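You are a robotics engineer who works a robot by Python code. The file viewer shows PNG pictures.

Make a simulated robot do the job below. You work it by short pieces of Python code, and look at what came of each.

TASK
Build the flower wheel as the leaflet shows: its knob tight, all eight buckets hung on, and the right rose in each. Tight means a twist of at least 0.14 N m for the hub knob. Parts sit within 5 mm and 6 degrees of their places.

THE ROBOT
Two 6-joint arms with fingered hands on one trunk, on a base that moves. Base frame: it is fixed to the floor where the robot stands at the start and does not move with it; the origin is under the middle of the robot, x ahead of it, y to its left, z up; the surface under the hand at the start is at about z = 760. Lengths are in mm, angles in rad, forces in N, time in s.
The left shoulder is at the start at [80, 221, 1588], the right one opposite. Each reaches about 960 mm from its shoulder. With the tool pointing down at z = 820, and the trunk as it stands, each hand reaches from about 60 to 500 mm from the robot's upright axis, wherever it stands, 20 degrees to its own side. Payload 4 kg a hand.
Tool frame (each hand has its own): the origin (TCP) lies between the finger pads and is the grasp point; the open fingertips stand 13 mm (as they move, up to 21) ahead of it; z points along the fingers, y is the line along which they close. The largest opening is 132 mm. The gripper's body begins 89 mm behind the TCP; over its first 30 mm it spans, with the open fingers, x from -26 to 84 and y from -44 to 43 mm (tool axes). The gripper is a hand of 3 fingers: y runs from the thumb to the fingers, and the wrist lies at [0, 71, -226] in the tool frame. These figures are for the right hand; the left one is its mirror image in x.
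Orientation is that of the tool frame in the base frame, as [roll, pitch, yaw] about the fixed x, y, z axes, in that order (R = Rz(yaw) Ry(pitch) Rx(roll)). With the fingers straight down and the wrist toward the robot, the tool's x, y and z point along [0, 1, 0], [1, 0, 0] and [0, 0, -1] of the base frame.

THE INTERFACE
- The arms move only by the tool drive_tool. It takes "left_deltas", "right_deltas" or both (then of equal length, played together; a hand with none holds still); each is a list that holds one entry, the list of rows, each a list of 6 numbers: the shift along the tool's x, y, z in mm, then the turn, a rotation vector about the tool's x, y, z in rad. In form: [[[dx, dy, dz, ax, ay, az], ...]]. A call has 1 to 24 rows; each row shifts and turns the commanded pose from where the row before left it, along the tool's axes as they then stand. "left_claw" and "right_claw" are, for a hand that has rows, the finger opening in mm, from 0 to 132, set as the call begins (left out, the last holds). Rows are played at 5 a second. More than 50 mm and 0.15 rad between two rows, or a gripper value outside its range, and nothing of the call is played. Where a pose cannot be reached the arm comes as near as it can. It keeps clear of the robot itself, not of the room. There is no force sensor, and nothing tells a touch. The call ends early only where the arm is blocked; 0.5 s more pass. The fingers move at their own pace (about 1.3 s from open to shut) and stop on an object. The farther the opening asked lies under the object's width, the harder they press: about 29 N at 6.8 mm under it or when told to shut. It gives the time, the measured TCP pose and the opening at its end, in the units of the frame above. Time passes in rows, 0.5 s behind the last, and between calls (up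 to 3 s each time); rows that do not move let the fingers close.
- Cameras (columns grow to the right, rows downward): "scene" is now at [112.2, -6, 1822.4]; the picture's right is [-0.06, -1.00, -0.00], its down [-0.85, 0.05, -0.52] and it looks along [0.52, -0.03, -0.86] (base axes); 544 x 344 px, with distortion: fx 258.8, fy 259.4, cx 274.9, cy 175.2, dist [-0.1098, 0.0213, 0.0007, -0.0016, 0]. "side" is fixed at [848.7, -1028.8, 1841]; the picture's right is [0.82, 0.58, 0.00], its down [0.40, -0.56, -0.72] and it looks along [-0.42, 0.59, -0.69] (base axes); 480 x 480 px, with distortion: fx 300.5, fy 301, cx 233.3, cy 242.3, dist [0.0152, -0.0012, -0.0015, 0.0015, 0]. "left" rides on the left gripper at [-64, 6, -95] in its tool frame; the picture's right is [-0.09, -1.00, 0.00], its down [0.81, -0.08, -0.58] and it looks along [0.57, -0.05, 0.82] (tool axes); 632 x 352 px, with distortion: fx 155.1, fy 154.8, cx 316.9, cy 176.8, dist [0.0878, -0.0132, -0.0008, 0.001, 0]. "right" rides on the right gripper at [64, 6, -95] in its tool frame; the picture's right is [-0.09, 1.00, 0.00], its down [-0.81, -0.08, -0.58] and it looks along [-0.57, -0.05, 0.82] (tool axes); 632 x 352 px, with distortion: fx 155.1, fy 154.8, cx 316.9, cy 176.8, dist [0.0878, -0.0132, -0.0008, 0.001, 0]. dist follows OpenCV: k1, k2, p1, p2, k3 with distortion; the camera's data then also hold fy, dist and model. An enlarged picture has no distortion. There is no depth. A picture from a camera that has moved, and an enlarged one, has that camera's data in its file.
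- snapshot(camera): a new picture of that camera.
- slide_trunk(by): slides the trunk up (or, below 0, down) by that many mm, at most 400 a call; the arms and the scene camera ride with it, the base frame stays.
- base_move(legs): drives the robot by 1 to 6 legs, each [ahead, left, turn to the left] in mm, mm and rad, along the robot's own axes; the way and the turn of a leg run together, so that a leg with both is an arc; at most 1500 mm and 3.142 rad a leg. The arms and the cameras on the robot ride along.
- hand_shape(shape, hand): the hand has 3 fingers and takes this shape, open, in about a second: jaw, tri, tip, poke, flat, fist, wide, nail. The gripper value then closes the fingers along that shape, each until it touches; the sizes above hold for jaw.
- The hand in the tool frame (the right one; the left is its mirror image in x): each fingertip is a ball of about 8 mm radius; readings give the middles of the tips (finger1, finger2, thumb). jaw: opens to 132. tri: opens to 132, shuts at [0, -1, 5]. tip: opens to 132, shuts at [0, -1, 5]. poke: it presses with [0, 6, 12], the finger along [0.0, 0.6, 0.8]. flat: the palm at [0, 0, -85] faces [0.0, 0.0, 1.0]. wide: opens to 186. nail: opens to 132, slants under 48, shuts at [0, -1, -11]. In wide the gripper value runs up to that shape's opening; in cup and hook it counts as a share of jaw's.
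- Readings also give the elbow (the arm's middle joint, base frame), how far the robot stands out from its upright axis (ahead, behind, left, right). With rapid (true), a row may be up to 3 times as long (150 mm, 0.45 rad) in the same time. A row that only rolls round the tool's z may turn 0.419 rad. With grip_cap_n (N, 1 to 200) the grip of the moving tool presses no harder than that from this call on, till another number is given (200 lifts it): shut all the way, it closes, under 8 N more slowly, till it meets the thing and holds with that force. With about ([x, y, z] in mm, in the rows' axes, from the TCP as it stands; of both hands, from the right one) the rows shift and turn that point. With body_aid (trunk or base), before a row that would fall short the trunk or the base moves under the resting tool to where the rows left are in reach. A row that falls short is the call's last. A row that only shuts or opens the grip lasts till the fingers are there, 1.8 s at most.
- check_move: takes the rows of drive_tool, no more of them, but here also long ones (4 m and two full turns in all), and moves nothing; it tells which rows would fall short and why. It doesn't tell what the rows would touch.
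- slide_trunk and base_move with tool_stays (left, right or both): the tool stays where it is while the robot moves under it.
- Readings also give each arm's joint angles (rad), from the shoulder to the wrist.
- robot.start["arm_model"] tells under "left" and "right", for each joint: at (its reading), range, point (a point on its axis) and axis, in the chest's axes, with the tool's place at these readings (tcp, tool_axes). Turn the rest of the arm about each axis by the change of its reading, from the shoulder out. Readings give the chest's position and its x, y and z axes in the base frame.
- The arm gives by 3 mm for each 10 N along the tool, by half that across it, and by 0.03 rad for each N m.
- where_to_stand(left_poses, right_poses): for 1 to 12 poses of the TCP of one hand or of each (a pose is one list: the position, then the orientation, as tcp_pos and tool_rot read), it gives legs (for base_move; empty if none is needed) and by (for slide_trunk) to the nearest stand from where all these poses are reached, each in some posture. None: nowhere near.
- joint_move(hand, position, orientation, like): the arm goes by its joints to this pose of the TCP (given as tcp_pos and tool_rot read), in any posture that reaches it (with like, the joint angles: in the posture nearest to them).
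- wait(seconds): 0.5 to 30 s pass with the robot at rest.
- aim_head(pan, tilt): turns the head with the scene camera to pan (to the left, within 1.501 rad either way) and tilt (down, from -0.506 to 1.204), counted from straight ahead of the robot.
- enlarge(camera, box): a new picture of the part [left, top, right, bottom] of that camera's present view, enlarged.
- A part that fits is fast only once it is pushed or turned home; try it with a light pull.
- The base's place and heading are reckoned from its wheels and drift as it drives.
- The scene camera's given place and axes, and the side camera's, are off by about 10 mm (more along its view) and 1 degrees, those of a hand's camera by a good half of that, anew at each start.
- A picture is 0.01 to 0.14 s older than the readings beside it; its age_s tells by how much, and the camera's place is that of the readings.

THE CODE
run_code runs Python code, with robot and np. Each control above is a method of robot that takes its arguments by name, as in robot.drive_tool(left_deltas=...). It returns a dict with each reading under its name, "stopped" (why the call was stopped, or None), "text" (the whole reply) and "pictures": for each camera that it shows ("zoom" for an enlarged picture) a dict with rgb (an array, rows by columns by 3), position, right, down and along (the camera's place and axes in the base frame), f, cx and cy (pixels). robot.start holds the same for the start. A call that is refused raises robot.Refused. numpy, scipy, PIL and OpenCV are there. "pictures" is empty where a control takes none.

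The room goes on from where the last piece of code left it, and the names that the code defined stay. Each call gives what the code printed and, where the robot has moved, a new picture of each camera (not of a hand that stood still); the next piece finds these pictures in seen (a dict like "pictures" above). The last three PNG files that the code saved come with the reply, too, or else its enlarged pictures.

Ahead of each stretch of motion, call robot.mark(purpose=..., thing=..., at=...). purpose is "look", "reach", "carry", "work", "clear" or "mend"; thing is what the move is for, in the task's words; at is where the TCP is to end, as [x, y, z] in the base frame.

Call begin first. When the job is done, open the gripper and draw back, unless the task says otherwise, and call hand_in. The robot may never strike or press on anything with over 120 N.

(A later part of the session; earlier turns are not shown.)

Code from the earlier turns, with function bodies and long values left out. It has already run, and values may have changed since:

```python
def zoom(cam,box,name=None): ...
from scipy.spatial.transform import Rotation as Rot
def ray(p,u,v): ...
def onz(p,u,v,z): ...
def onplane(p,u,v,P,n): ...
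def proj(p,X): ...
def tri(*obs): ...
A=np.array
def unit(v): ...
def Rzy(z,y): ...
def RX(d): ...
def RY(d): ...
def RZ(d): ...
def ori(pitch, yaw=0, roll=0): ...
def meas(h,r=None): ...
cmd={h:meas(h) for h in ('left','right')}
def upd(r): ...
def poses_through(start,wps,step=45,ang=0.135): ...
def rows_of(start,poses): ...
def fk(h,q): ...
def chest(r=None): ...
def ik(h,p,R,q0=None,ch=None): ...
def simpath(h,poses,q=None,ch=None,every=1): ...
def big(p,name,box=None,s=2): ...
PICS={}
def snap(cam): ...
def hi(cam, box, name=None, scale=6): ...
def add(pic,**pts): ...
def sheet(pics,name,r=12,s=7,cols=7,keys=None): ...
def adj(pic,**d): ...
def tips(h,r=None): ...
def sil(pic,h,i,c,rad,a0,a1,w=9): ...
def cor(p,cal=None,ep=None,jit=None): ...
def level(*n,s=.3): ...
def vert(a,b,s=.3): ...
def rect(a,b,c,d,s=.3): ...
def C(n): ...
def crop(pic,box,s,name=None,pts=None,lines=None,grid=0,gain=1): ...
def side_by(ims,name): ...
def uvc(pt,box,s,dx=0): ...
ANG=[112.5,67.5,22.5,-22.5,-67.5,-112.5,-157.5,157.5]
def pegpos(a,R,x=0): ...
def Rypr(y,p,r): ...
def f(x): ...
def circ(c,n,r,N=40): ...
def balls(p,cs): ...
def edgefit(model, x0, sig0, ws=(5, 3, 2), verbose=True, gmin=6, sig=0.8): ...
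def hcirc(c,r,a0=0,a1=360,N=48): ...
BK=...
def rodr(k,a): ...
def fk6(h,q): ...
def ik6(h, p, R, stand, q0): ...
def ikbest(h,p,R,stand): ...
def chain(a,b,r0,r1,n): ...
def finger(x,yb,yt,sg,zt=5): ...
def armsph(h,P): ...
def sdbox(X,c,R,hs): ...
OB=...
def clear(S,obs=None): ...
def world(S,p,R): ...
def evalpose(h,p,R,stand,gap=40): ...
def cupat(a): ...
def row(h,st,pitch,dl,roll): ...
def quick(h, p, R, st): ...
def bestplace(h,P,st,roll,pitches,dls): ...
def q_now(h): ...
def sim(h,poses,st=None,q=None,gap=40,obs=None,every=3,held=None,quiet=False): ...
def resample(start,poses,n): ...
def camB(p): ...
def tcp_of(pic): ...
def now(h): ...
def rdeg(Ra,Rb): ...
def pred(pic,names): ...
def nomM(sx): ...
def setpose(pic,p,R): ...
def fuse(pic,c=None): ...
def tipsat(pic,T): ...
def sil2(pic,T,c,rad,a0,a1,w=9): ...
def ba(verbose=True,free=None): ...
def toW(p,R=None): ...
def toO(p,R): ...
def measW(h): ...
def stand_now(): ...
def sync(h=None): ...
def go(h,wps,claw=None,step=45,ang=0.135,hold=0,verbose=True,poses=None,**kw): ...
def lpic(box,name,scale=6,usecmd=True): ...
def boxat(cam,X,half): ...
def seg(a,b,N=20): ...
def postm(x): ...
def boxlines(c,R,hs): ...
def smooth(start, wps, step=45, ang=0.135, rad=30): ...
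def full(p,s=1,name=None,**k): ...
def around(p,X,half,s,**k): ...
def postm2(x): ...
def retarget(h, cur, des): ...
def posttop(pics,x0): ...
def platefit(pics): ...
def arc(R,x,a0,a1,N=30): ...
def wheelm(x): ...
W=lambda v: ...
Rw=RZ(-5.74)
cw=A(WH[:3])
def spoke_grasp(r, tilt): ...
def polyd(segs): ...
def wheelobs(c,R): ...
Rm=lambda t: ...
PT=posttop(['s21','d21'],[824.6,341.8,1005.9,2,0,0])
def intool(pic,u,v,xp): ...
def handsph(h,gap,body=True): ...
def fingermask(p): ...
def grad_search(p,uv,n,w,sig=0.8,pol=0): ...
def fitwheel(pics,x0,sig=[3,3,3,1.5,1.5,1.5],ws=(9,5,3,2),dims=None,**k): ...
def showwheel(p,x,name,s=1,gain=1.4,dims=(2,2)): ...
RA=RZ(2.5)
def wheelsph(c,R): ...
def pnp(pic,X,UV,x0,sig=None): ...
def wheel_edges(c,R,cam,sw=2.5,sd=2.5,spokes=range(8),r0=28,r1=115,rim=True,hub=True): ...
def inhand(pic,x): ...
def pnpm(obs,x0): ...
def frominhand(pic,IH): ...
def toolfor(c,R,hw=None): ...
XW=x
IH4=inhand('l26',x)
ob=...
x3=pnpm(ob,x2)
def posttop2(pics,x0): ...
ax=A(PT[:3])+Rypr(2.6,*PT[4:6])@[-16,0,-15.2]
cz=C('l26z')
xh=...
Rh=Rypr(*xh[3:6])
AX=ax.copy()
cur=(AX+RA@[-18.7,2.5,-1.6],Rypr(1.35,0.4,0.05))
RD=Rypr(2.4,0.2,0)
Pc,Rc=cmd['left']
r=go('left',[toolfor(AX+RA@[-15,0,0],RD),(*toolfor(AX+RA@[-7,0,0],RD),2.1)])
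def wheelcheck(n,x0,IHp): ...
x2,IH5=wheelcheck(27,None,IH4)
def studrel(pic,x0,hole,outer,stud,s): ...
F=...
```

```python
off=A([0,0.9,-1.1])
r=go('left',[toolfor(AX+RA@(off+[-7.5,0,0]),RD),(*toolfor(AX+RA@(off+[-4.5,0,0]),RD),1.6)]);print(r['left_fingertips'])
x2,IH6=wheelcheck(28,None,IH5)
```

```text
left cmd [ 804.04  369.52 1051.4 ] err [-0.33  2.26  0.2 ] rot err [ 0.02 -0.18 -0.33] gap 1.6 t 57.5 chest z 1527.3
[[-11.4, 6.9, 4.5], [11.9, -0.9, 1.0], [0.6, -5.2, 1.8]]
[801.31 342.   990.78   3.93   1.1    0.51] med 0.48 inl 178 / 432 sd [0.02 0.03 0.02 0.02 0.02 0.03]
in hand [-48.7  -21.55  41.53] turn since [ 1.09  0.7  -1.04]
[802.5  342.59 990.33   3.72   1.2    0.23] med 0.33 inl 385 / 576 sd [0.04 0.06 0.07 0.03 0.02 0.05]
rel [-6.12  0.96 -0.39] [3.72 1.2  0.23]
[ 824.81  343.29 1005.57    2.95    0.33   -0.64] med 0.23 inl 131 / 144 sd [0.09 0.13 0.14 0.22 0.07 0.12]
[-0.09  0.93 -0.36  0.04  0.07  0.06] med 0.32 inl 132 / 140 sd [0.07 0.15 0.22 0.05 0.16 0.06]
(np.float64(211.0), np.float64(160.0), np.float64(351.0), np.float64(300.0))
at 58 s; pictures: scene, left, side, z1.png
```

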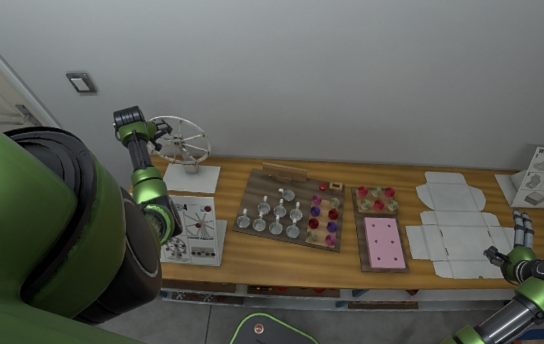

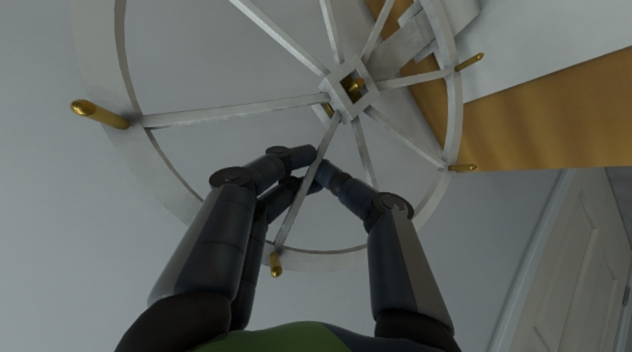

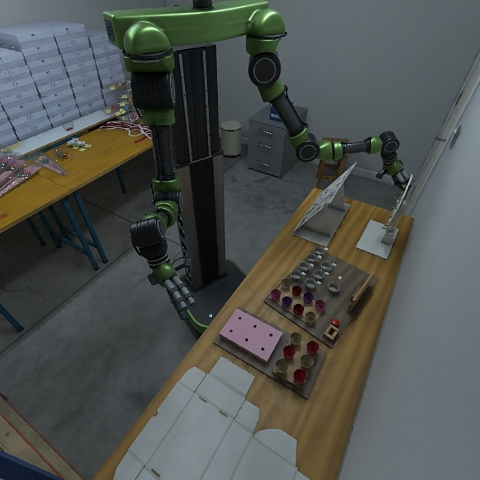

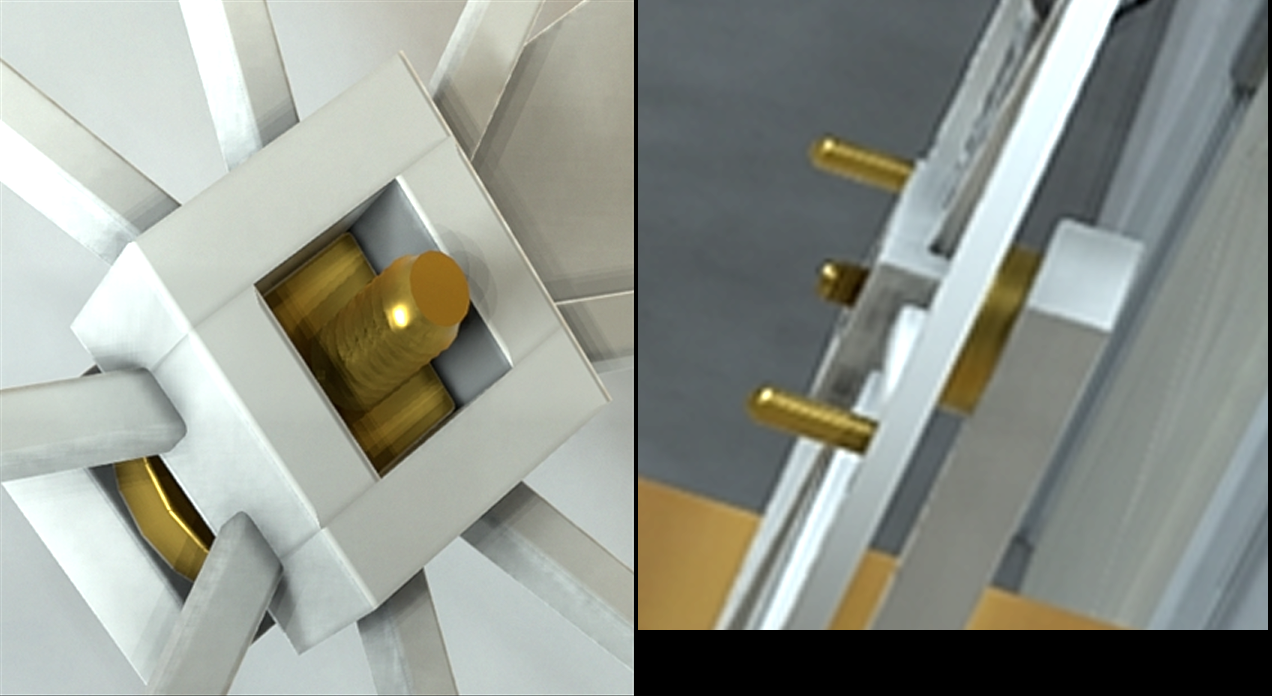

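```python
cur=(A(x2[:3]),Rypr(*x2[3:6]));Pc,Rc=cmd['left'];hold_w=(Rc.T@(cur[0]-Pc),Rc.T@cur[1]);RD=Rypr(2.8,0.3,0.1)
r=go('left',[(*toolfor(cur[0]+RA@[8.5,0,0.1],RD),1.8)],hold=1);print(r['left_fingertips'])
x2,IH7=wheelcheck(29,None,IH6)
```

```text
left cmd [ 811.99  369.96 1051.48] err [ 1.51  1.78 -1.28] rot err [ 0.22 -0.07  0.09] gap 1.0 t 58.9 chest z 1527.2
[[-12.0, -0.6, 0.3], [11.9, -0.9, 1.0], [-0.1, -2.2, 0.7]]
[810.93 341.69 991.     3.71   0.04   0.25] med 0.36 inl 27 / 432 sd [0.1  0.05 0.1  0.09 0.05 0.04]
in hand [-48.63 -20.78  40.92] turn since [-0.11  0.16 -0.33]
[812.97 344.54 985.68   3.39  -0.71   0.4 ] med 0.73 inl 115 / 576 sd [0.07 0.14 0.19 0.05 0.04 0.1 ]
rel [ 4.43  2.46 -5.04] [ 3.39 -0.71  0.4 ]
[ 825.93  343.31 1006.07    3.      0.51    0.01] med 0.18 inl 91 / 144 sd [0.1  0.16 0.17 0.25 0.09 0.15]
[-0.06  1.02 -0.49  0.02  0.25  0.04] med 0.35 inl 125 / 140 sd [0.08 0.16 0.23 0.06 0.18 0.06]
(np.float64(211.0), np.float64(160.0), np.float64(351.0), np.float64(300.0))
at 59 s; pictures: scene, left, side, z1.png
```

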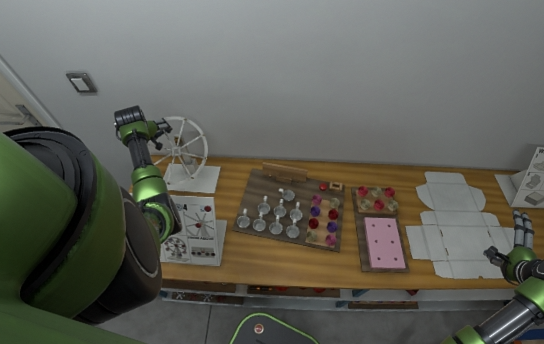

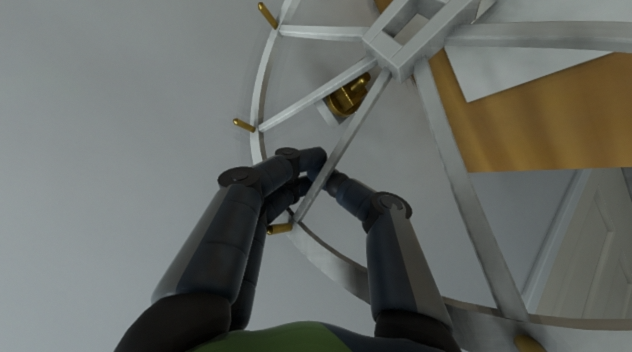

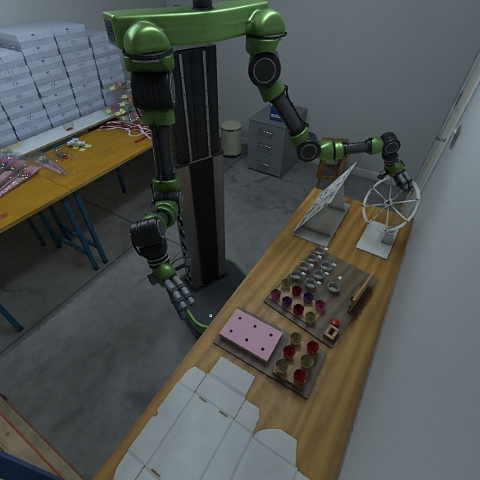

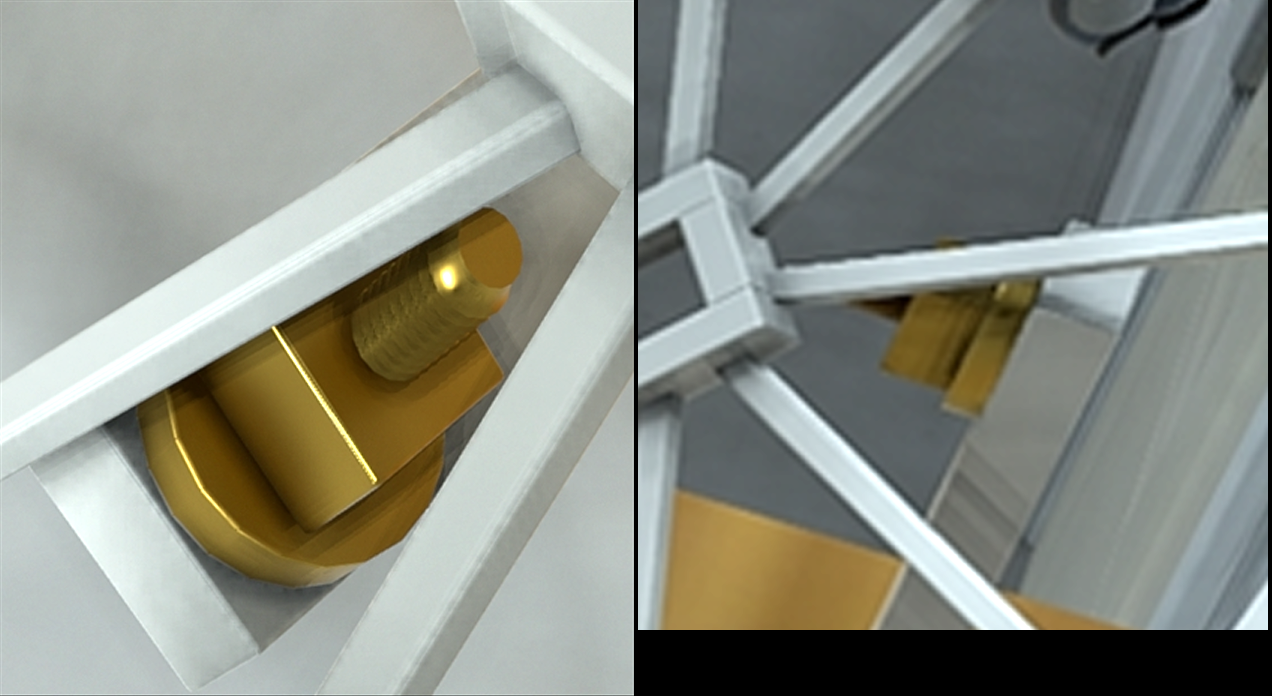

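```python
l30=lpic([0,0,632,352],'l30',scale=2);fingermask(l30);full(l30,1.2,'z0.png',gain=1.4)
s30=hi('scene',[125,100,230,200],'s30');d30=hi('side',[352,160,428,262],'d30')
side_by([full(s30,1.1,gain=1.3),full(d30,1.4,gain=1.4)],'z1.png')
print(np.abs(s30['rgb'].astype(float)-PICS['s29']['rgb']).mean())
```

```text
0.6778725207435173
at 59 s; pictures: z0.png, z1.png
```

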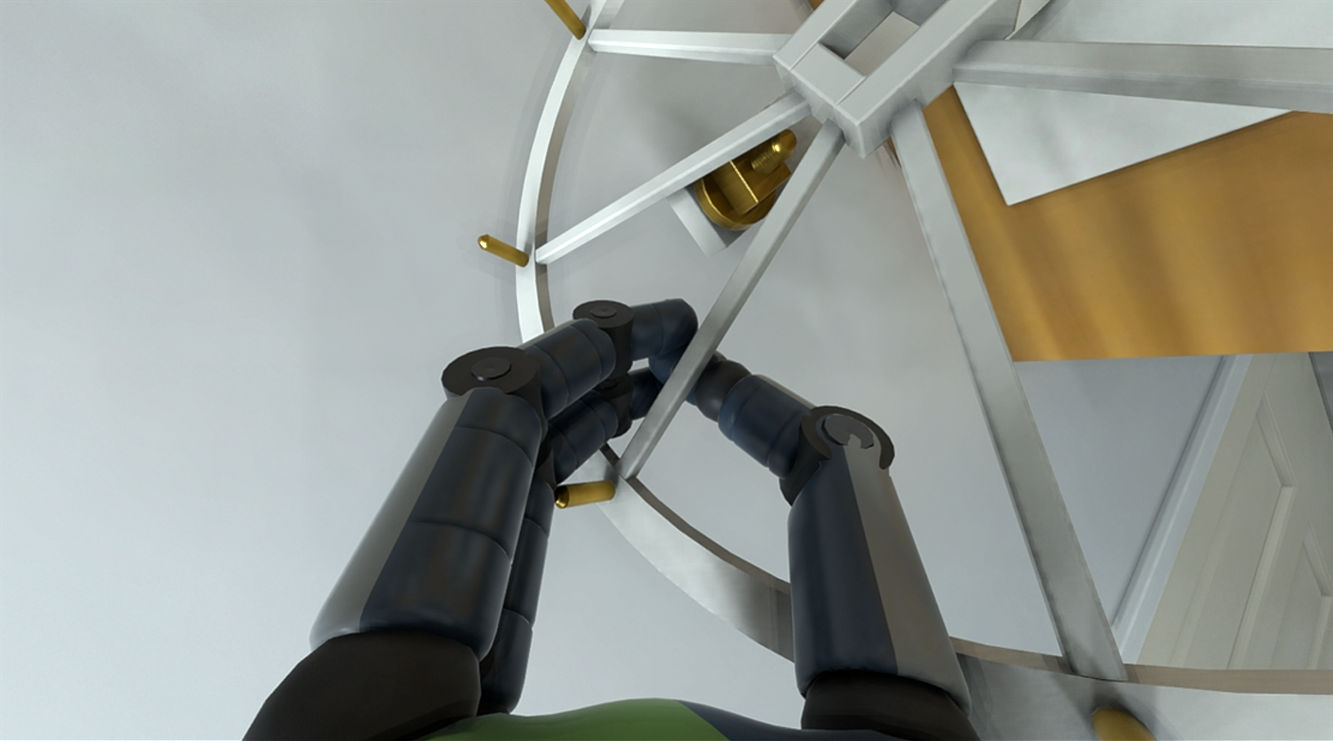

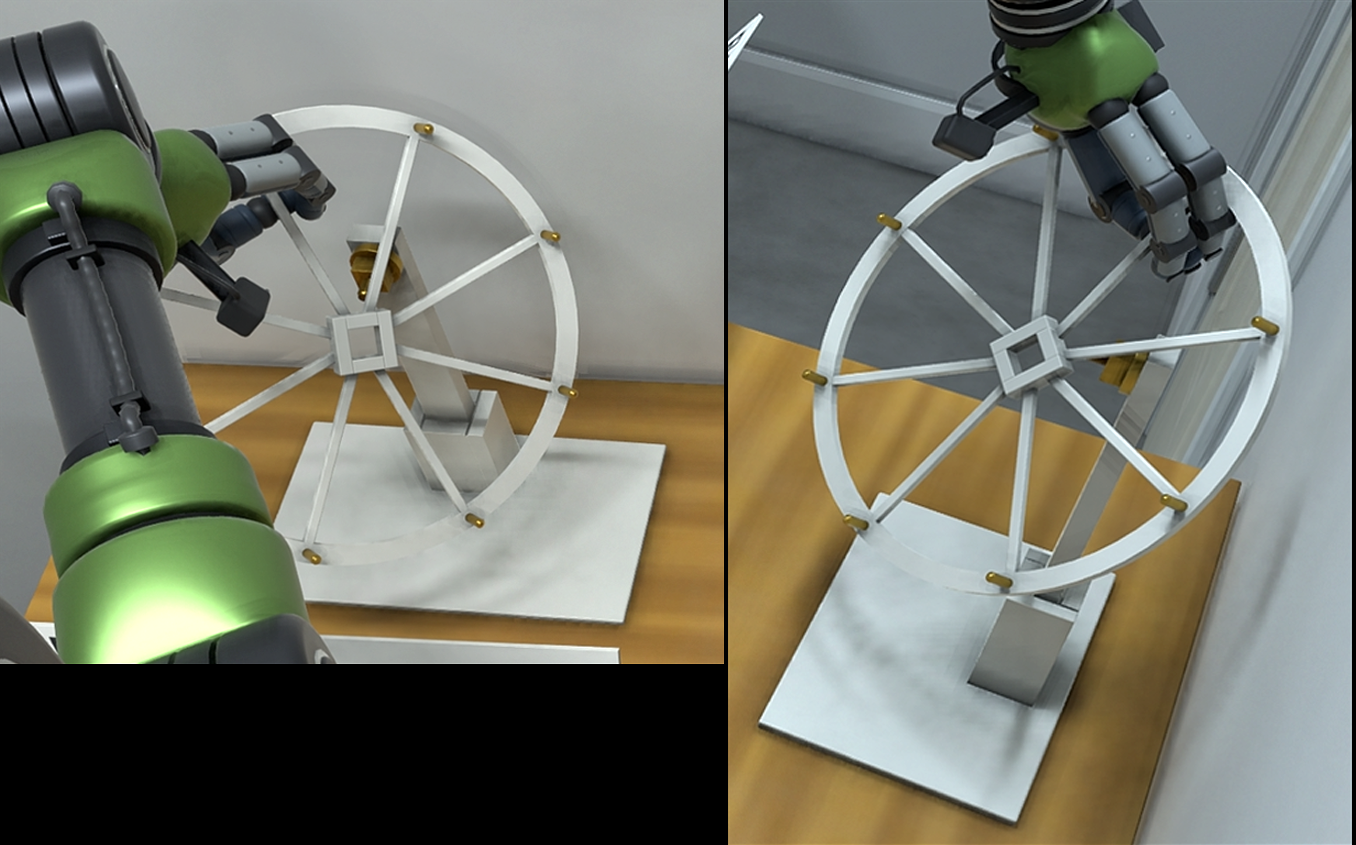

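```python
ob=[('s30',pegpos(a,130,-19.5),uvc(uv,(0,0),1.1)) for a,uv in[(67.5,(429,129)),(22.5,(555,237)),(-22.5,(573,394)),(-67.5,(479,522)),(-112.5,(316,558))]]
ob+=[('d30',pegpos(a,130,-19.5),uvc(uv,(0,0),1.4,728)) for a,uv in[(67.5,(1256,323)),(22.5,(1166,501)),(-22.5,(991,578)),(-67.5,(849,521)),(-112.5,(808,376)),(-157.5,(883,218))]]
x3=pnpm(ob,[780,335,985,30,30,0]);x3=fitwheel(['s30','d30'],x3,dims=(2.5,2.5),ws=(3,2,2))
robot.mark(purpose='mend',thing='wheel',at=cmd['left'][0].round(0).tolist())
r=upd(robot.wait(seconds=1.0));print(r['left_fingertips'],r['clock'])
s31=hi('scene',[125,100,230,200],'s31');d31=hi('side',[352,160,428,262],'d31')
side_by([showwheel('s31',x3,None,1.1,1.3,(2.5,2.5)),showwheel('d31',x3,None,1.4,1.4,(2.5,2.5))],'z1.png')
```

```text
pnp [767.28 340.34 976.37  52.67  29.84  25.15] res 0.9
[766.38 339.93 977.74  52.8   30.17  25.12] med 0.35 inl 661 / 864 sd [0.03 0.05 0.05 0.05 0.05 0.04]
[[-12.0, -0.6, 0.3], [12.4, -0.7, 1.0], [-0.1, -2.2, 0.7]] 59.9
at 60 s; pictures: scene, side, z1.png
```

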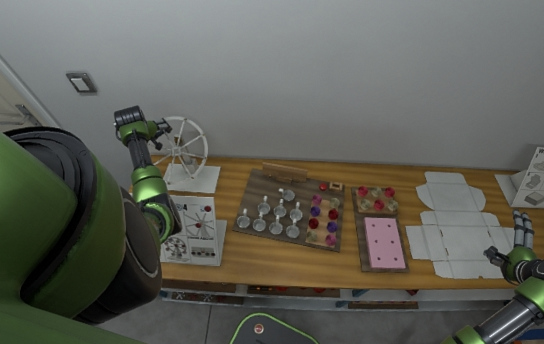

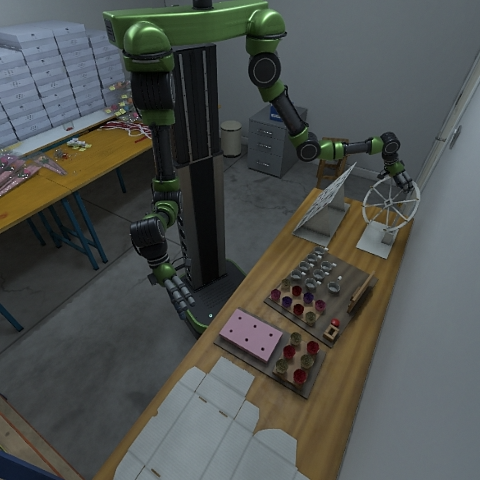

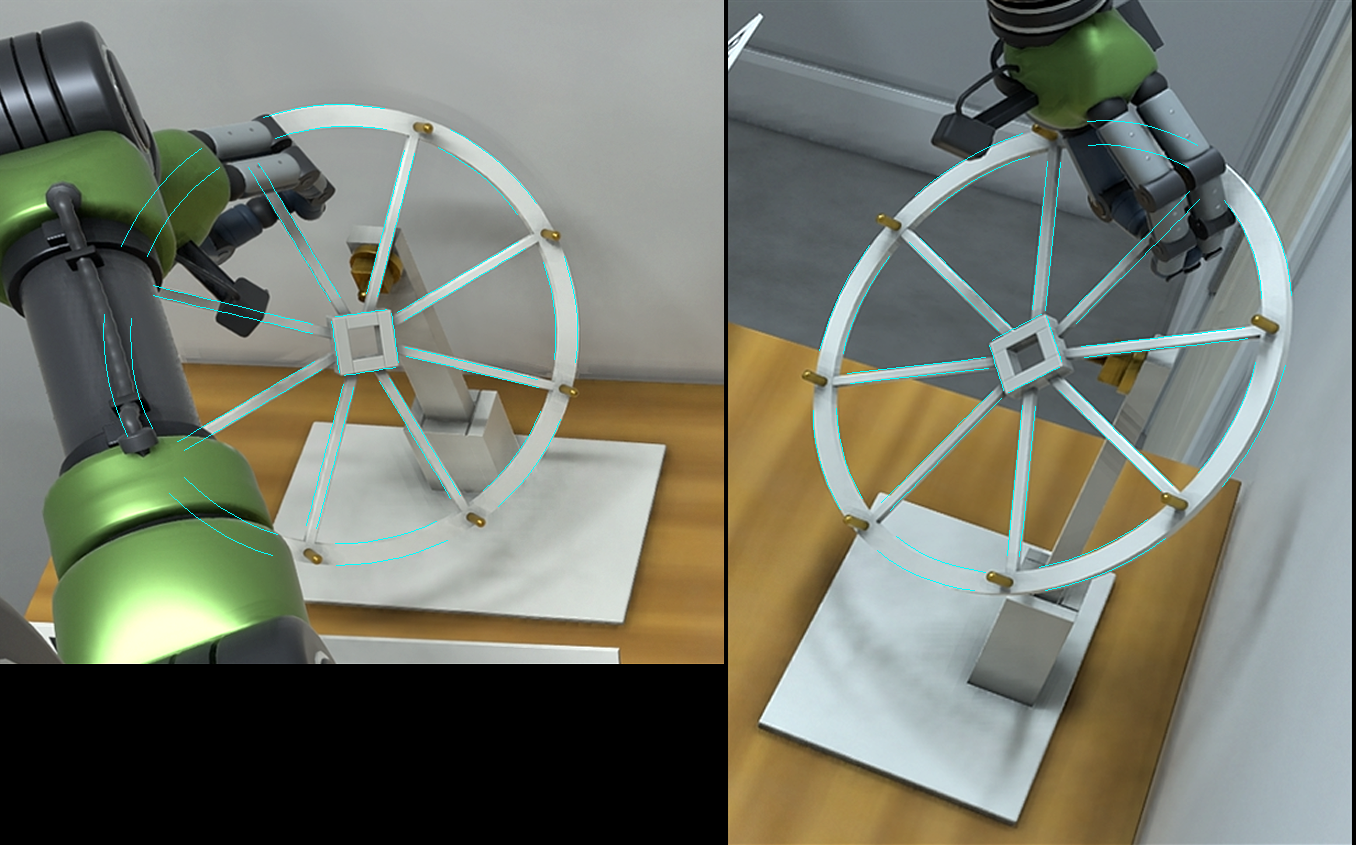

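```python
cW,RW=A(x3[:3]),Rypr(*x3[3:6]);Pc,Rc=cmd['left'];Pc=Pc+[.8,1.2,-.3]
def wheelpts():
    o=[];lab=[]
    for a in np.arange(0,360,1.5):
        for R_,xx in((124,-3),(124,3),(136,-3),(136,3)): o.append(pegpos(a,R_,xx));lab.append(f'rim{a}/{R_}/{xx}')
    for a in ANG:
        u=pegpos(a,1);t=np.cross([1,0,0],u)
        for r_ in np.arange(18,125,2):
            for s1_,s2_ in((1,1),(1,-1),(-1,1),(-1,-1)): o.append(u*r_+t*2.5*s1_+[2.5*s2_,0,0]);lab.append(f'spoke{a}/{r_}')
        for xx in np.arange(-4,-19,-2): o.append(pegpos(a,130,xx));lab.append(f'peg{a}/{xx} (axis)')
    for xx in(-9,3):
        for k in range(4):
            for t in np.linspace(-17.4,17.4,12): o.append(RX(90*k)@[xx,t,17.4]);lab.append('hub')
    return A(o),lab
WP,WL=wheelpts();Xw=WP@RW.T+cW
def near(d,name,n=2):
    seen_=set()
    for i in np.argsort(d):
        k=WL[i].split('/')[0][:3] if WL[i][:3]=='rim' else WL[i].split('/')[0]
        if k in seen_: continue
        seen_.add(k);print(name,WL[i],round(d[i],1),'tool',(Rc.T@(Xw[i]-Pc)).round(0))
        if len(seen_)>=n: break
near(sdbox(Xw,A([825.5,343,885]),RZ(3),A([7,15,121])),'post');near(polyd([(AX+RA@[-16,0.5,0],AX+[1,.5,0],4)])(Xw),'stud');near(sdbox(Xw,AX+RA@[-1.5,.5,0],RA,A([5.7,9,9])),'square')
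Xt=(Xw-Pc)@Rc
def fing(x,pts,rs): return polyd([(A([x,*pts[i]]),A([x,*pts[i+1]]),rs[i]) for i in range(3)])
for n,f_ in(('f1',fing(-12,[(-.6,.3),(21,-14),(36,-44),(27,-92)],[8.5,10,11.5])),('f2',fing(12,[(-.8,1),(21,-14),(36,-44),(27,-92)],[8.5,10,11.5])),('th',fing(0,[(-2.2,.7),(-20,-13),(-39,-43),(-30,-92)],[8.8,11,12.5]))): near(f_(Xt),n,3)
near(np.linalg.norm(Xt-[0,0,-122],axis=1)-40,'palm');near(np.linalg.norm(Xt-[-66,6,-104],axis=1)-19,'cam')
print('centre in tool',Rc.T@(cW-Pc),'normal',Rc.T@RW[:,0],'up in tool',Rc[2])
```

```text
post spoke67.5/60 5.0 tool [-46.   2.  37.]
post spoke22.5/50 20.0 tool [-78. -11.  54.]
stud spoke67.5/28 2.0 tool [-61. -24.  24.]
stud hub 6.7 tool [-69. -29.  27.]
square spoke67.5/42 0.6 tool [-56. -12.  32.]
square hub 13.0 tool [-71. -26.  32.]
f1 spoke112.5/80 3.2 tool [-12.  -9.  -8.]
f1 peg112.5/-18 (axis) 21.0 tool [ 18.  24. -40.]
f1 rim102.0/124/-3 21.3 tool [ 19.  27. -11.]
f2 rim105.0/124/-3 -2.2 tool [ 20.  23. -17.]
f2 peg112.5/-18 (axis) 0.6 tool [ 18.  24. -40.]
f2 spoke112.5/118 4.4 tool [ 17.  11. -25.]
th rim144.0/124/-3 -2.3 tool [  9. -39. -70.]
th spoke112.5/88 0.5 tool [ -5.  -5. -11.]
th peg157.5/-18 (axis) 14.1 tool [-10. -55. -94.]
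palm rim142.5/136/-3 20.8 tool [ 19. -36. -77.]
palm peg157.5/-18 (axis) 22.2 tool [-10. -55. -94.]
cam peg157.5/-18 (axis) 64.1 tool [-10. -55. -94.]
cam spoke157.5/94 70.6 tool [-22. -56. -57.]
centre in tool [-79.46 -43.88  16.81] normal [ 0.56 -0.6   0.57] up in tool [ 0.43  0.65 -0.62]
at 60 s; pictures: none, as the robot has not moved
```

```python
Pc,Rc=cmd['left'];hold_w=(Rc.T@(cW-[.8,1.2,-.3]-Pc),Rc.T@RW);held=wheelsph(*hold_w)
OB['post']=lambda X:np.minimum(np.minimum(sdbox(X,A([825.2,342.8,885]),RA,A([7,15,121])),sdbox(X,A([824.4,341.5,800]),RA,A([19.5,27.5,35.5]))),np.minimum(polyd([(AX+RA@[-17,0,0],AX,4)])(X),sdbox(X,AX+RA@[0,0,0],RA,A([8.5,9,9]))))
obs={k:v for k,v in OB.items() if k!='wheel'}
obs['buckets']=polyd([([*b,770],[*b,800],32) for b in BK])
n_=RW[:,0]*[1,1,0];n_=unit(n_)
R135=lambda yaw,pitch=0:Rypr(yaw,pitch,45)
print('up angle check',np.degrees(np.arctan2(R135(0)[2,2],-R135(0)[2,1])))
w=[toolfor(cW-n_*25+[0,0,4],RW),toolfor(cW-n_*55+[0,0,10],Rypr(46,25,28)),toolfor([735,220,995],Rypr(25,14,36)),toolfor([748,90,1005],R135(2,5))]
ps=smooth(cmd['left'],w,step=20,ang=.07,rad=10)
q=sim('left',ps,gap=0,held=held,obs=obs,every=3)
print([round(clear(world(held,*p_),obs)['post']) for p_ in ps])
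q=sim('left',poses_through(ps[-1],[toolfor([790,-92,960],R135(-5.7)),toolfor(cw,R135(-5.7))]),q=q,gap=0,obs=obs,every=2)
```

```text
up angle check 135.0
0 [ 801.  355. 1055.] q [ 0.9   0.45  1.33 -0.06 -1.32 -1.23] e 0.0 ext 611 lf 105
3 [ 781.  310. 1065.] q [ 0.85  0.34  1.52 -0.07 -1.32 -1.35] e 0.0 ext 572 lf 91
6 [ 779.  262. 1070.] q [ 0.79  0.27  1.62 -0.07 -1.27 -1.48] e 0.0 ext 551 lf 103
9 [ 777.  214. 1074.] q [ 0.72  0.22  1.69 -0.06 -1.21 -1.61] e 0.0 ext 533 lf 112
12 [ 773.  159. 1077.] q [ 0.63  0.17  1.75 -0.05 -1.16 -1.71] e 0.0 ext 518 lf 110
15 [ 769.  101. 1080.] q [ 0.54  0.13  1.8  -0.05 -1.1  -1.79] e 0.0 ext 506 lf 110
18 [ 765.   43. 1083.] q [ 0.43  0.11  1.83 -0.06 -1.05 -1.86] e 0.0 ext 499 lf 114
n 19 worst 0.0 ext 611 dq 0.07 {'leaflet': (91, 3), 'leafstand': (53, 3), 'table': (89, 8), 'wall': (55, 0), 'post': (18, 0), 'buckets': (94, 18)}
[18, 34, 49, 60, 69, 77, 83, 89, 92, 93, 94, 93, 90, 89, 90, 94, 101, 109, 119]
0 [ 771.    6. 1074.] q [ 0.35  0.11  1.79 -0.1  -1.   -1.8 ] e 0.0 ext 508 lf 121
2 [ 783.  -67. 1056.] q [ 0.2   0.13  1.69 -0.21 -0.91 -1.67] e 0.0 ext 534 lf 147
4 [ 794. -140. 1039.] q [ 0.06  0.19  1.55 -0.33 -0.81 -1.52] e 0.0 ext 567 lf 158
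6 [ 825. -142.  982.] q [ 0.08  0.28  1.25 -0.4  -0.62 -1.43] e 0.0 ext 626 lf 136
n 7 worst 0.0 ext 626 dq 0.16 {'leaflet': (121, 0), 'leafstand': (208, 0), 'table': (190, 6), 'wall': (103, 6), 'post': (268, 0), 'buckets': (151, 6)}
at 60 s; pictures: none, as the robot has not moved
```

```python
robot.mark(purpose='mend',thing='wheel',at=ps[-1][0].round(0).tolist())
r=go('left',None,poses=ps[:5]);print(r['left_fingertips'])
def wheelnow(n,hw,show=True,ws=(8,5,3,2)):
    Pc,Rc=cmd['left'];c=Pc+[.8,1.2,-.3]+Rc@hw[0];R=Rc@hw[1];X=arc(150,0,0,360,20)@R.T+c
    s=hi('scene',boxat('scene',X,6),'s%d'%n);d=hi('side',boxat('side',X,6),'d%d'%n)
    x=fitwheel([s['name'],d['name']],np.r_[c,Rot.from_matrix(R).as_euler('ZYX',degrees=True)],sig=[10,10,10,8,8,8],dims=(2.5,2.5),ws=ws)
    if show: side_by([showwheel(s['name'],x,None,1.3,1.3,(2.5,2.5)),showwheel(d['name'],x,None,1.5,1.4,(2.5,2.5))],'z1.png')
    h2=(Rc.T@(x[:3]-[.8,1.2,-.3]-Pc),Rc.T@Rypr(*x[3:6]));print('hold',h2[0],'turn',rdeg(h2[1],hw[1]));return x,h2
x,h2=wheelnow(32,hold_w)
```

```text
left cmd [ 780.25  294.07 1066.55] err [ 0.78  2.93 -0.05] rot err [-0.06 -0.09  0.11] gap 0.1 t 61.6 chest z 1527.2
[[-12.0, -0.6, 0.3], [12.4, -0.7, 1.0], [-0.1, -2.2, 0.7]]
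[732.54 284.1  988.54  41.78  23.31  28.22] med 0.4 inl 649 / 864 sd [0.03 0.05 0.05 0.04 0.04 0.03]
hold [-79.78 -43.49  16.15] turn [-0.85 -0.11 -0.37]
at 62 s; pictures: scene, left, side, z1.png
```

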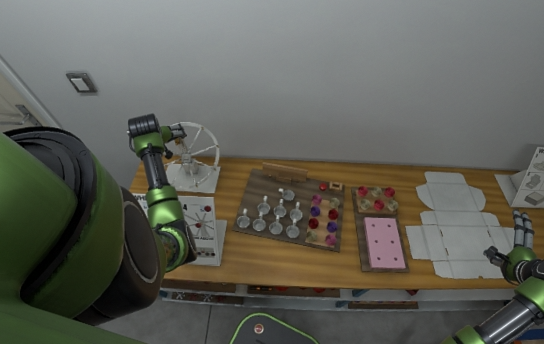

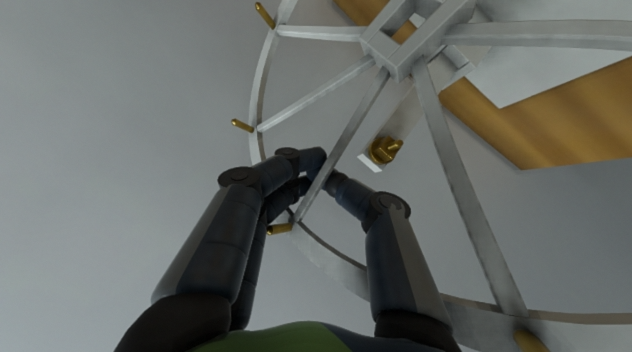

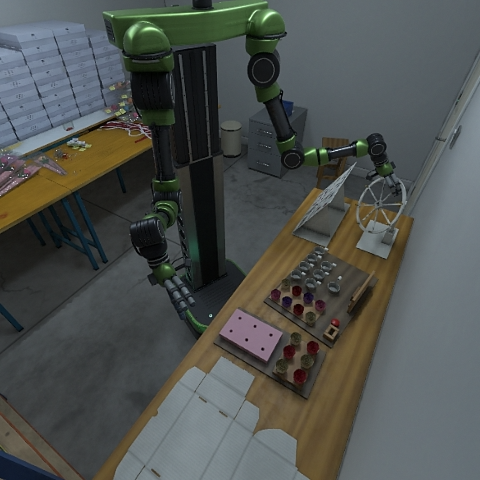

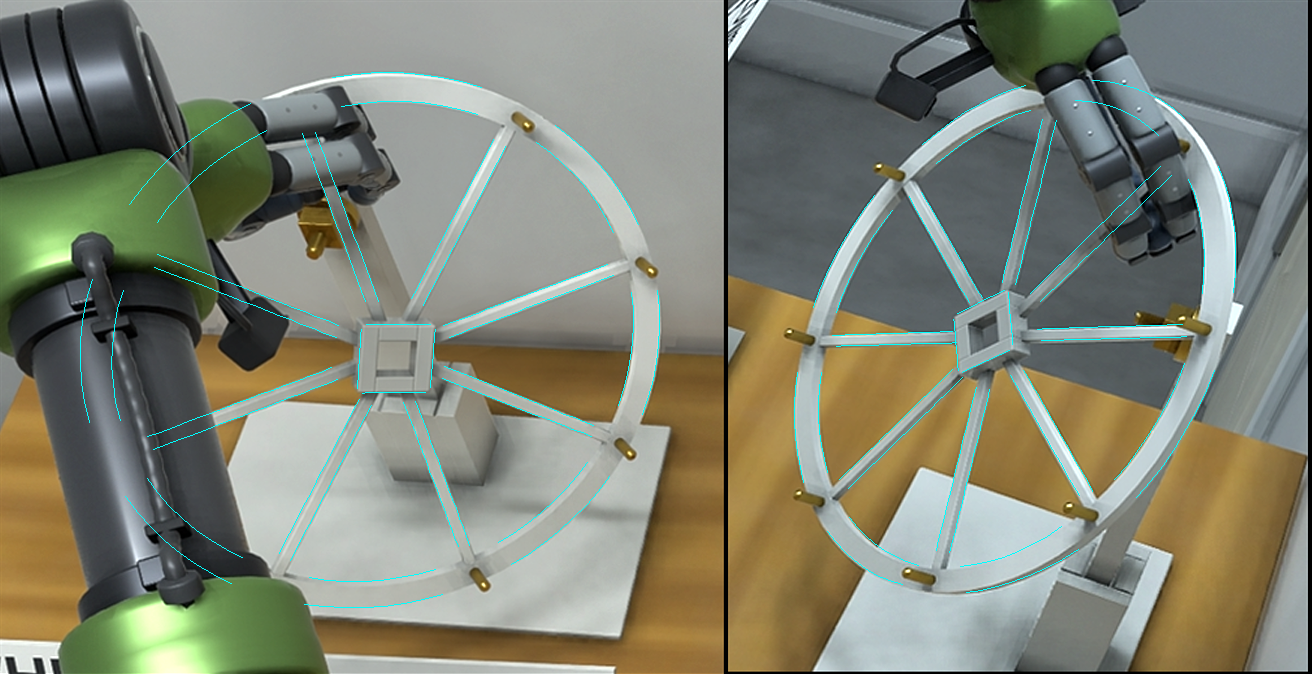

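```python
hold_w=h2;held=wheelsph(*hold_w)
w=[toolfor([735,210,997],Rypr(25,14,36)),toolfor([755,60,1005],R135(2,5)),toolfor([790,-85,985],R135(-5.7,1.5))]
ps=smooth(cmd['left'],w,step=24,ang=.07,rad=25);sim('left',ps,gap=0,held=held,obs=obs,quiet=True)
robot.mark(purpose='mend',thing='wheel',at=ps[-1][0].round(0).tolist())
r=go('left',None,poses=ps,hold=1);print(r['left_fingertips'])
x,h2=wheelnow(33,hold_w)
```

```text
n 20 worst 0.0 ext 556 dq 0.05 {'leaflet': (98, 0), 'leafstand': (57, 0), 'table': (76, 19), 'wall': (103, 0), 'post': (67, 0), 'buckets': (42, 18)}
left cmd [ 796.46 -134.44 1062.66] err [-2.25  2.07 -3.66] rot err [ 0.05 -0.12 -0.36] gap 0.1 t 66.8 chest z 1527.0
[[-12.0, -0.6, 0.3], [12.4, -0.7, 1.0], [-0.1, -2.2, 0.7]]
[790.4  -84.11 984.29  -6.74   0.75  42.93] med 0.83 inl 175 / 864 sd [0.05 0.08 0.1  0.04 0.05 0.06]
hold [-80.21 -43.05  16.39] turn [-1.76  1.65 -0.15]
at 67 s; pictures: scene, left, side, z1.png
```

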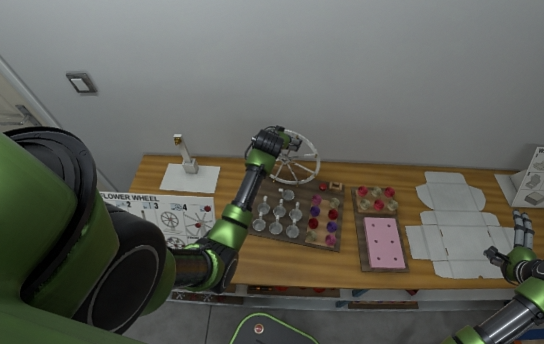

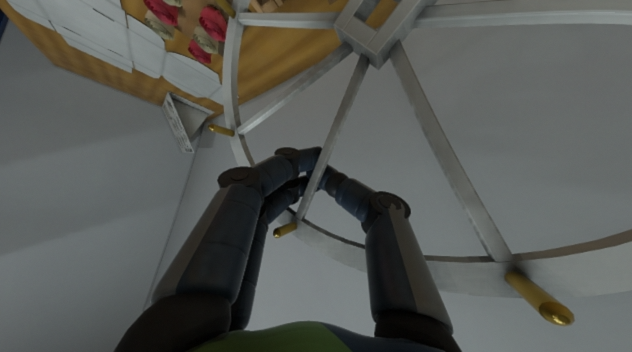

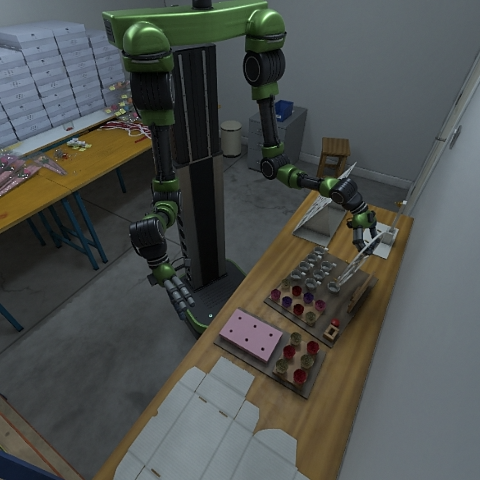

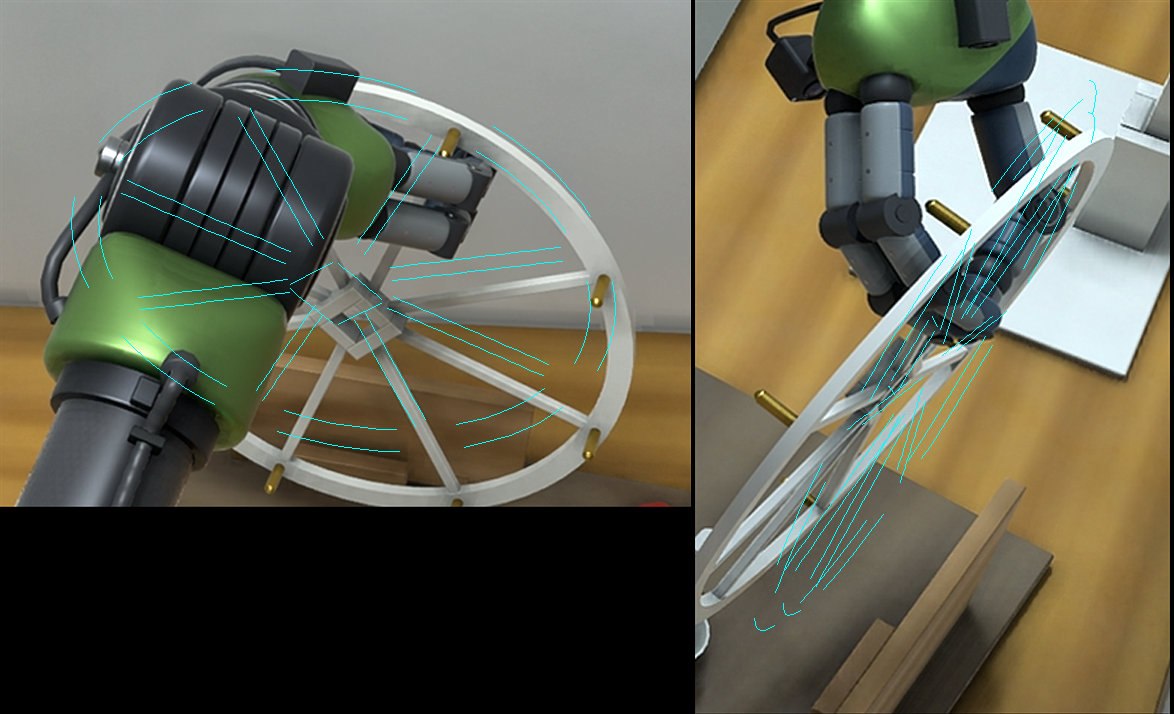

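```python
ob=[('s33',pegpos(a,130,-19.5),uvc(uv,(0,0),1.3)) for a,uv in[(112.5,(447,152)),(67.5,(596,300)),(22.5,(589,454)),(-67.5,(270,488))]]
ob+=[('d33',pegpos(a,130,-19.5),uvc(uv,(0,0),1.5,695)) for a,uv in[(157.5,(1047,117)),(112.5,(932,207)),(67.5,(762,398))]]
x=pnpm(ob,[775,-95,980,-15,8,45])
Pc,Rc=cmd['left'];h2=(Rc.T@(x[:3]-[.8,1.2,-.3]-Pc),Rc.T@Rypr(*x[3:6]))
x,h2=wheelnow(34,h2,ws=(3,2,2));print(rdeg(h2[1],hold_w[1]))
def contacts(x,Pc,Rc):
    global Xw
    Xw=WP@Rypr(*x[3:6]).T+x[:3];Xt=(Xw-Pc)@Rc
    for n,f_ in(('f1',fing(-12,[(-.6,.3),(21,-14),(36,-44),(27,-92)],[8.5,10,11.5])),('f2',fing(12,[(-.8,1),(21,-14),(36,-44),(27,-92)],[8.5,10,11.5])),('th',fing(0,[(-2.2,.7),(-20,-13),(-39,-43),(-30,-92)],[8.8,11,12.5]))): near(f_(Xt),n,3)
Pc=Pc+[.8,1.2,-.3];contacts(x,Pc,Rc)
l34=lpic([180,60,560,330],'l34',scale=3);full(l34,1.1,'z0.png',gain=1.8)
```

```text
pnp [778.57 -96.25 975.81 -12.49   8.27  37.79] res 1.5
[778.35 -95.67 975.7  -12.71   8.09  37.61] med 0.4 inl 429 / 864 sd [0.03 0.04 0.05 0.03 0.02 0.04]
hold [-89.44 -27.86  22.44] turn [-0.22  0.21  0.09]
[-10.89  -2.44  -3.71]
f1 spoke112.5/86 -1.0 tool [-13.  -1.  -8.]
f1 rim103.5/124/-3 17.5 tool [ 15.  26. -16.]
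f1 peg112.5/-18 (axis) 19.6 tool [ 15.  20. -41.]
f2 rim105.0/124/-3 -6.3 tool [ 16.  24. -18.]
f2 peg112.5/-18 (axis) 3.1 tool [ 15.  20. -41.]
f2 spoke112.5/120 3.5 tool [ 14.  11. -25.]
th rim139.5/124/-3 -6.1 tool [  6. -39. -56.]
th spoke112.5/94 4.2 tool [ -6.  -3. -14.]
th spoke157.5/106 21.3 tool [-20. -65. -49.]
at 67 s; pictures: z1.png, z0.png
```

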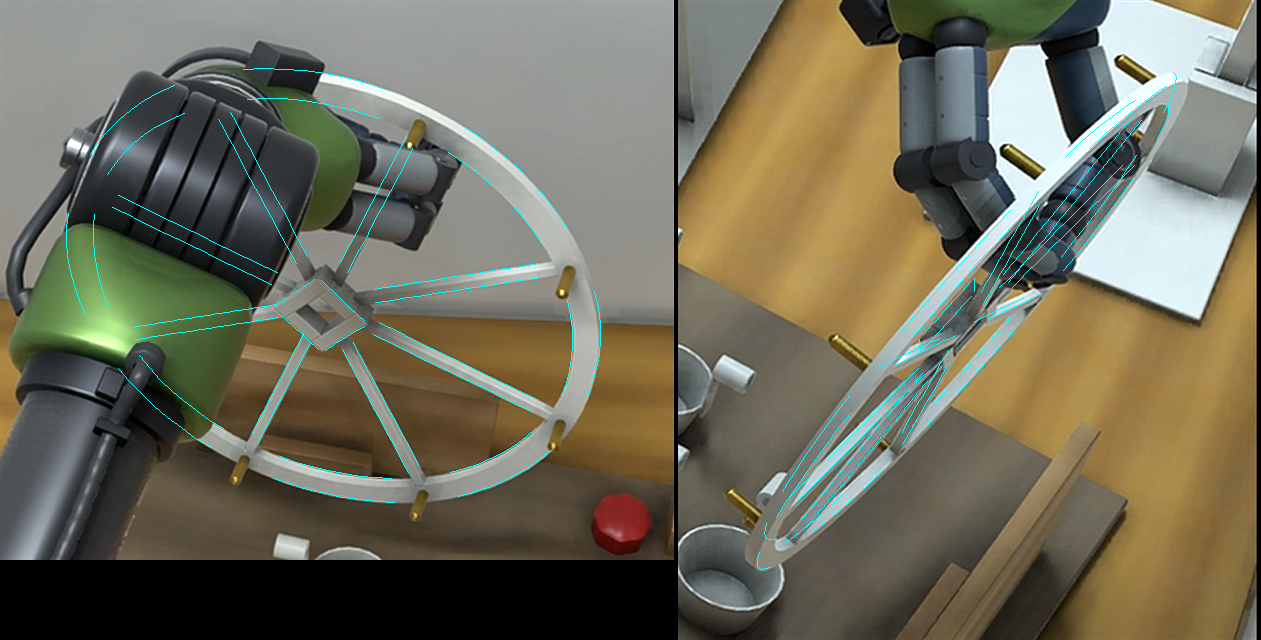

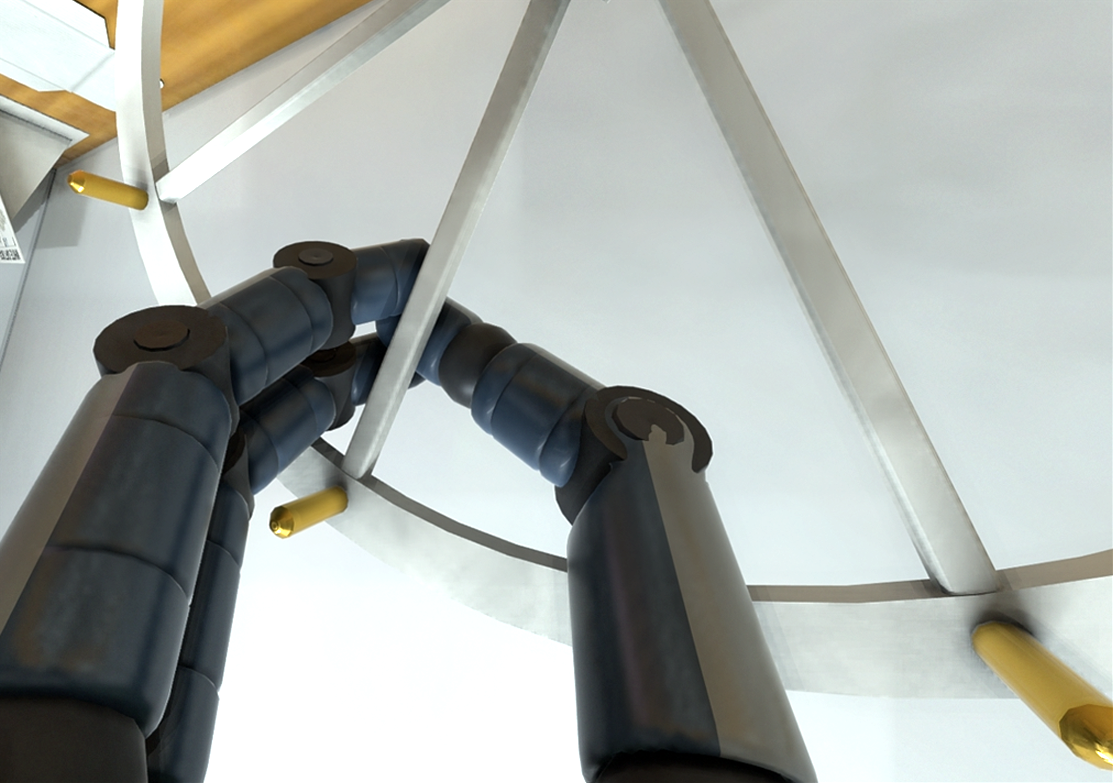

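```python
hold_w=h2;held=wheelsph(*hold_w)
c7=C('s34')
print('lip',[Rw.T@(onz(C('s24'),*uvc(uv,(0,0),1.3),767.2)-cw) for uv in[(476,516),(595,533),(424,491),(438,493),(639,529),(655,531),(711,529)]])
print('lip top',[Rw.T@(onplane(C('s24'),*uvc(uv,(0,0),1.3),cw+Rw@[-11,0,0],Rw[:,0])-cw) for uv in[(476,483),(597,499)]])
w=[toolfor(cw+Rw@[-22,0,66],R135(-7,2)),toolfor(cw+Rw@[-9,0,48],R135(-5.7,0))]
ps=smooth(cmd['left'],w,step=10,ang=.04,rad=8);sim('left',ps,gap=0,held=held,obs=obs,quiet=True)
robot.mark(purpose='mend',thing='wheel',at=ps[-1][0].round(0).tolist())
r=go('left',None,poses=ps,hold=2);print(r['left_fingertips'])
x,h2=wheelnow(35,hold_w);print(Rw.T@(x[:3]-cw))
```

```text
lip [array([ -13.57,   35.41, -135.79]), array([ -10.48,  -35.18, -135.79]), array([  -2.68,   69.23, -135.79]), array([  -2.32,   60.8 , -135.79]), array([  -2.25,  -59.95, -135.79]), array([  -1.64,  -69.35, -135.79]), array([   6.72, -101.29, -135.79])]
lip top [array([ -11.  ,   36.28, -105.41]), array([-11.  , -34.26, -99.76])]
n 7 worst 0.0 ext 587 dq 0.07 {'leaflet': (167, 0), 'leafstand': (262, 0), 'table': (42, 6), 'wall': (109, 6), 'post': (284, 5), 'buckets': (22, 0)}
left cmd [ 821.53 -138.12 1035.63] err [-0.04  1.31 -2.43] rot err [ 0.22 -0.12 -0.09] gap 0.1 t 68.7 chest z 1527.0
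[[-12.4, -0.3, 1.2], [12.4, -0.7, 1.0], [-0.1, -2.2, 0.7]]
[812.64 -95.29 951.09  -5.97   0.02  43.37] med 0.87 inl 215 / 864 sd [0.05 0.09 0.09 0.04 0.04 0.07]
hold [-87.84 -25.29  23.83] turn [-1.03  0.81 -1.  ]
[-7.84 -1.99 48.1 ]
at 69 s; pictures: scene, left, side, z1.png
```

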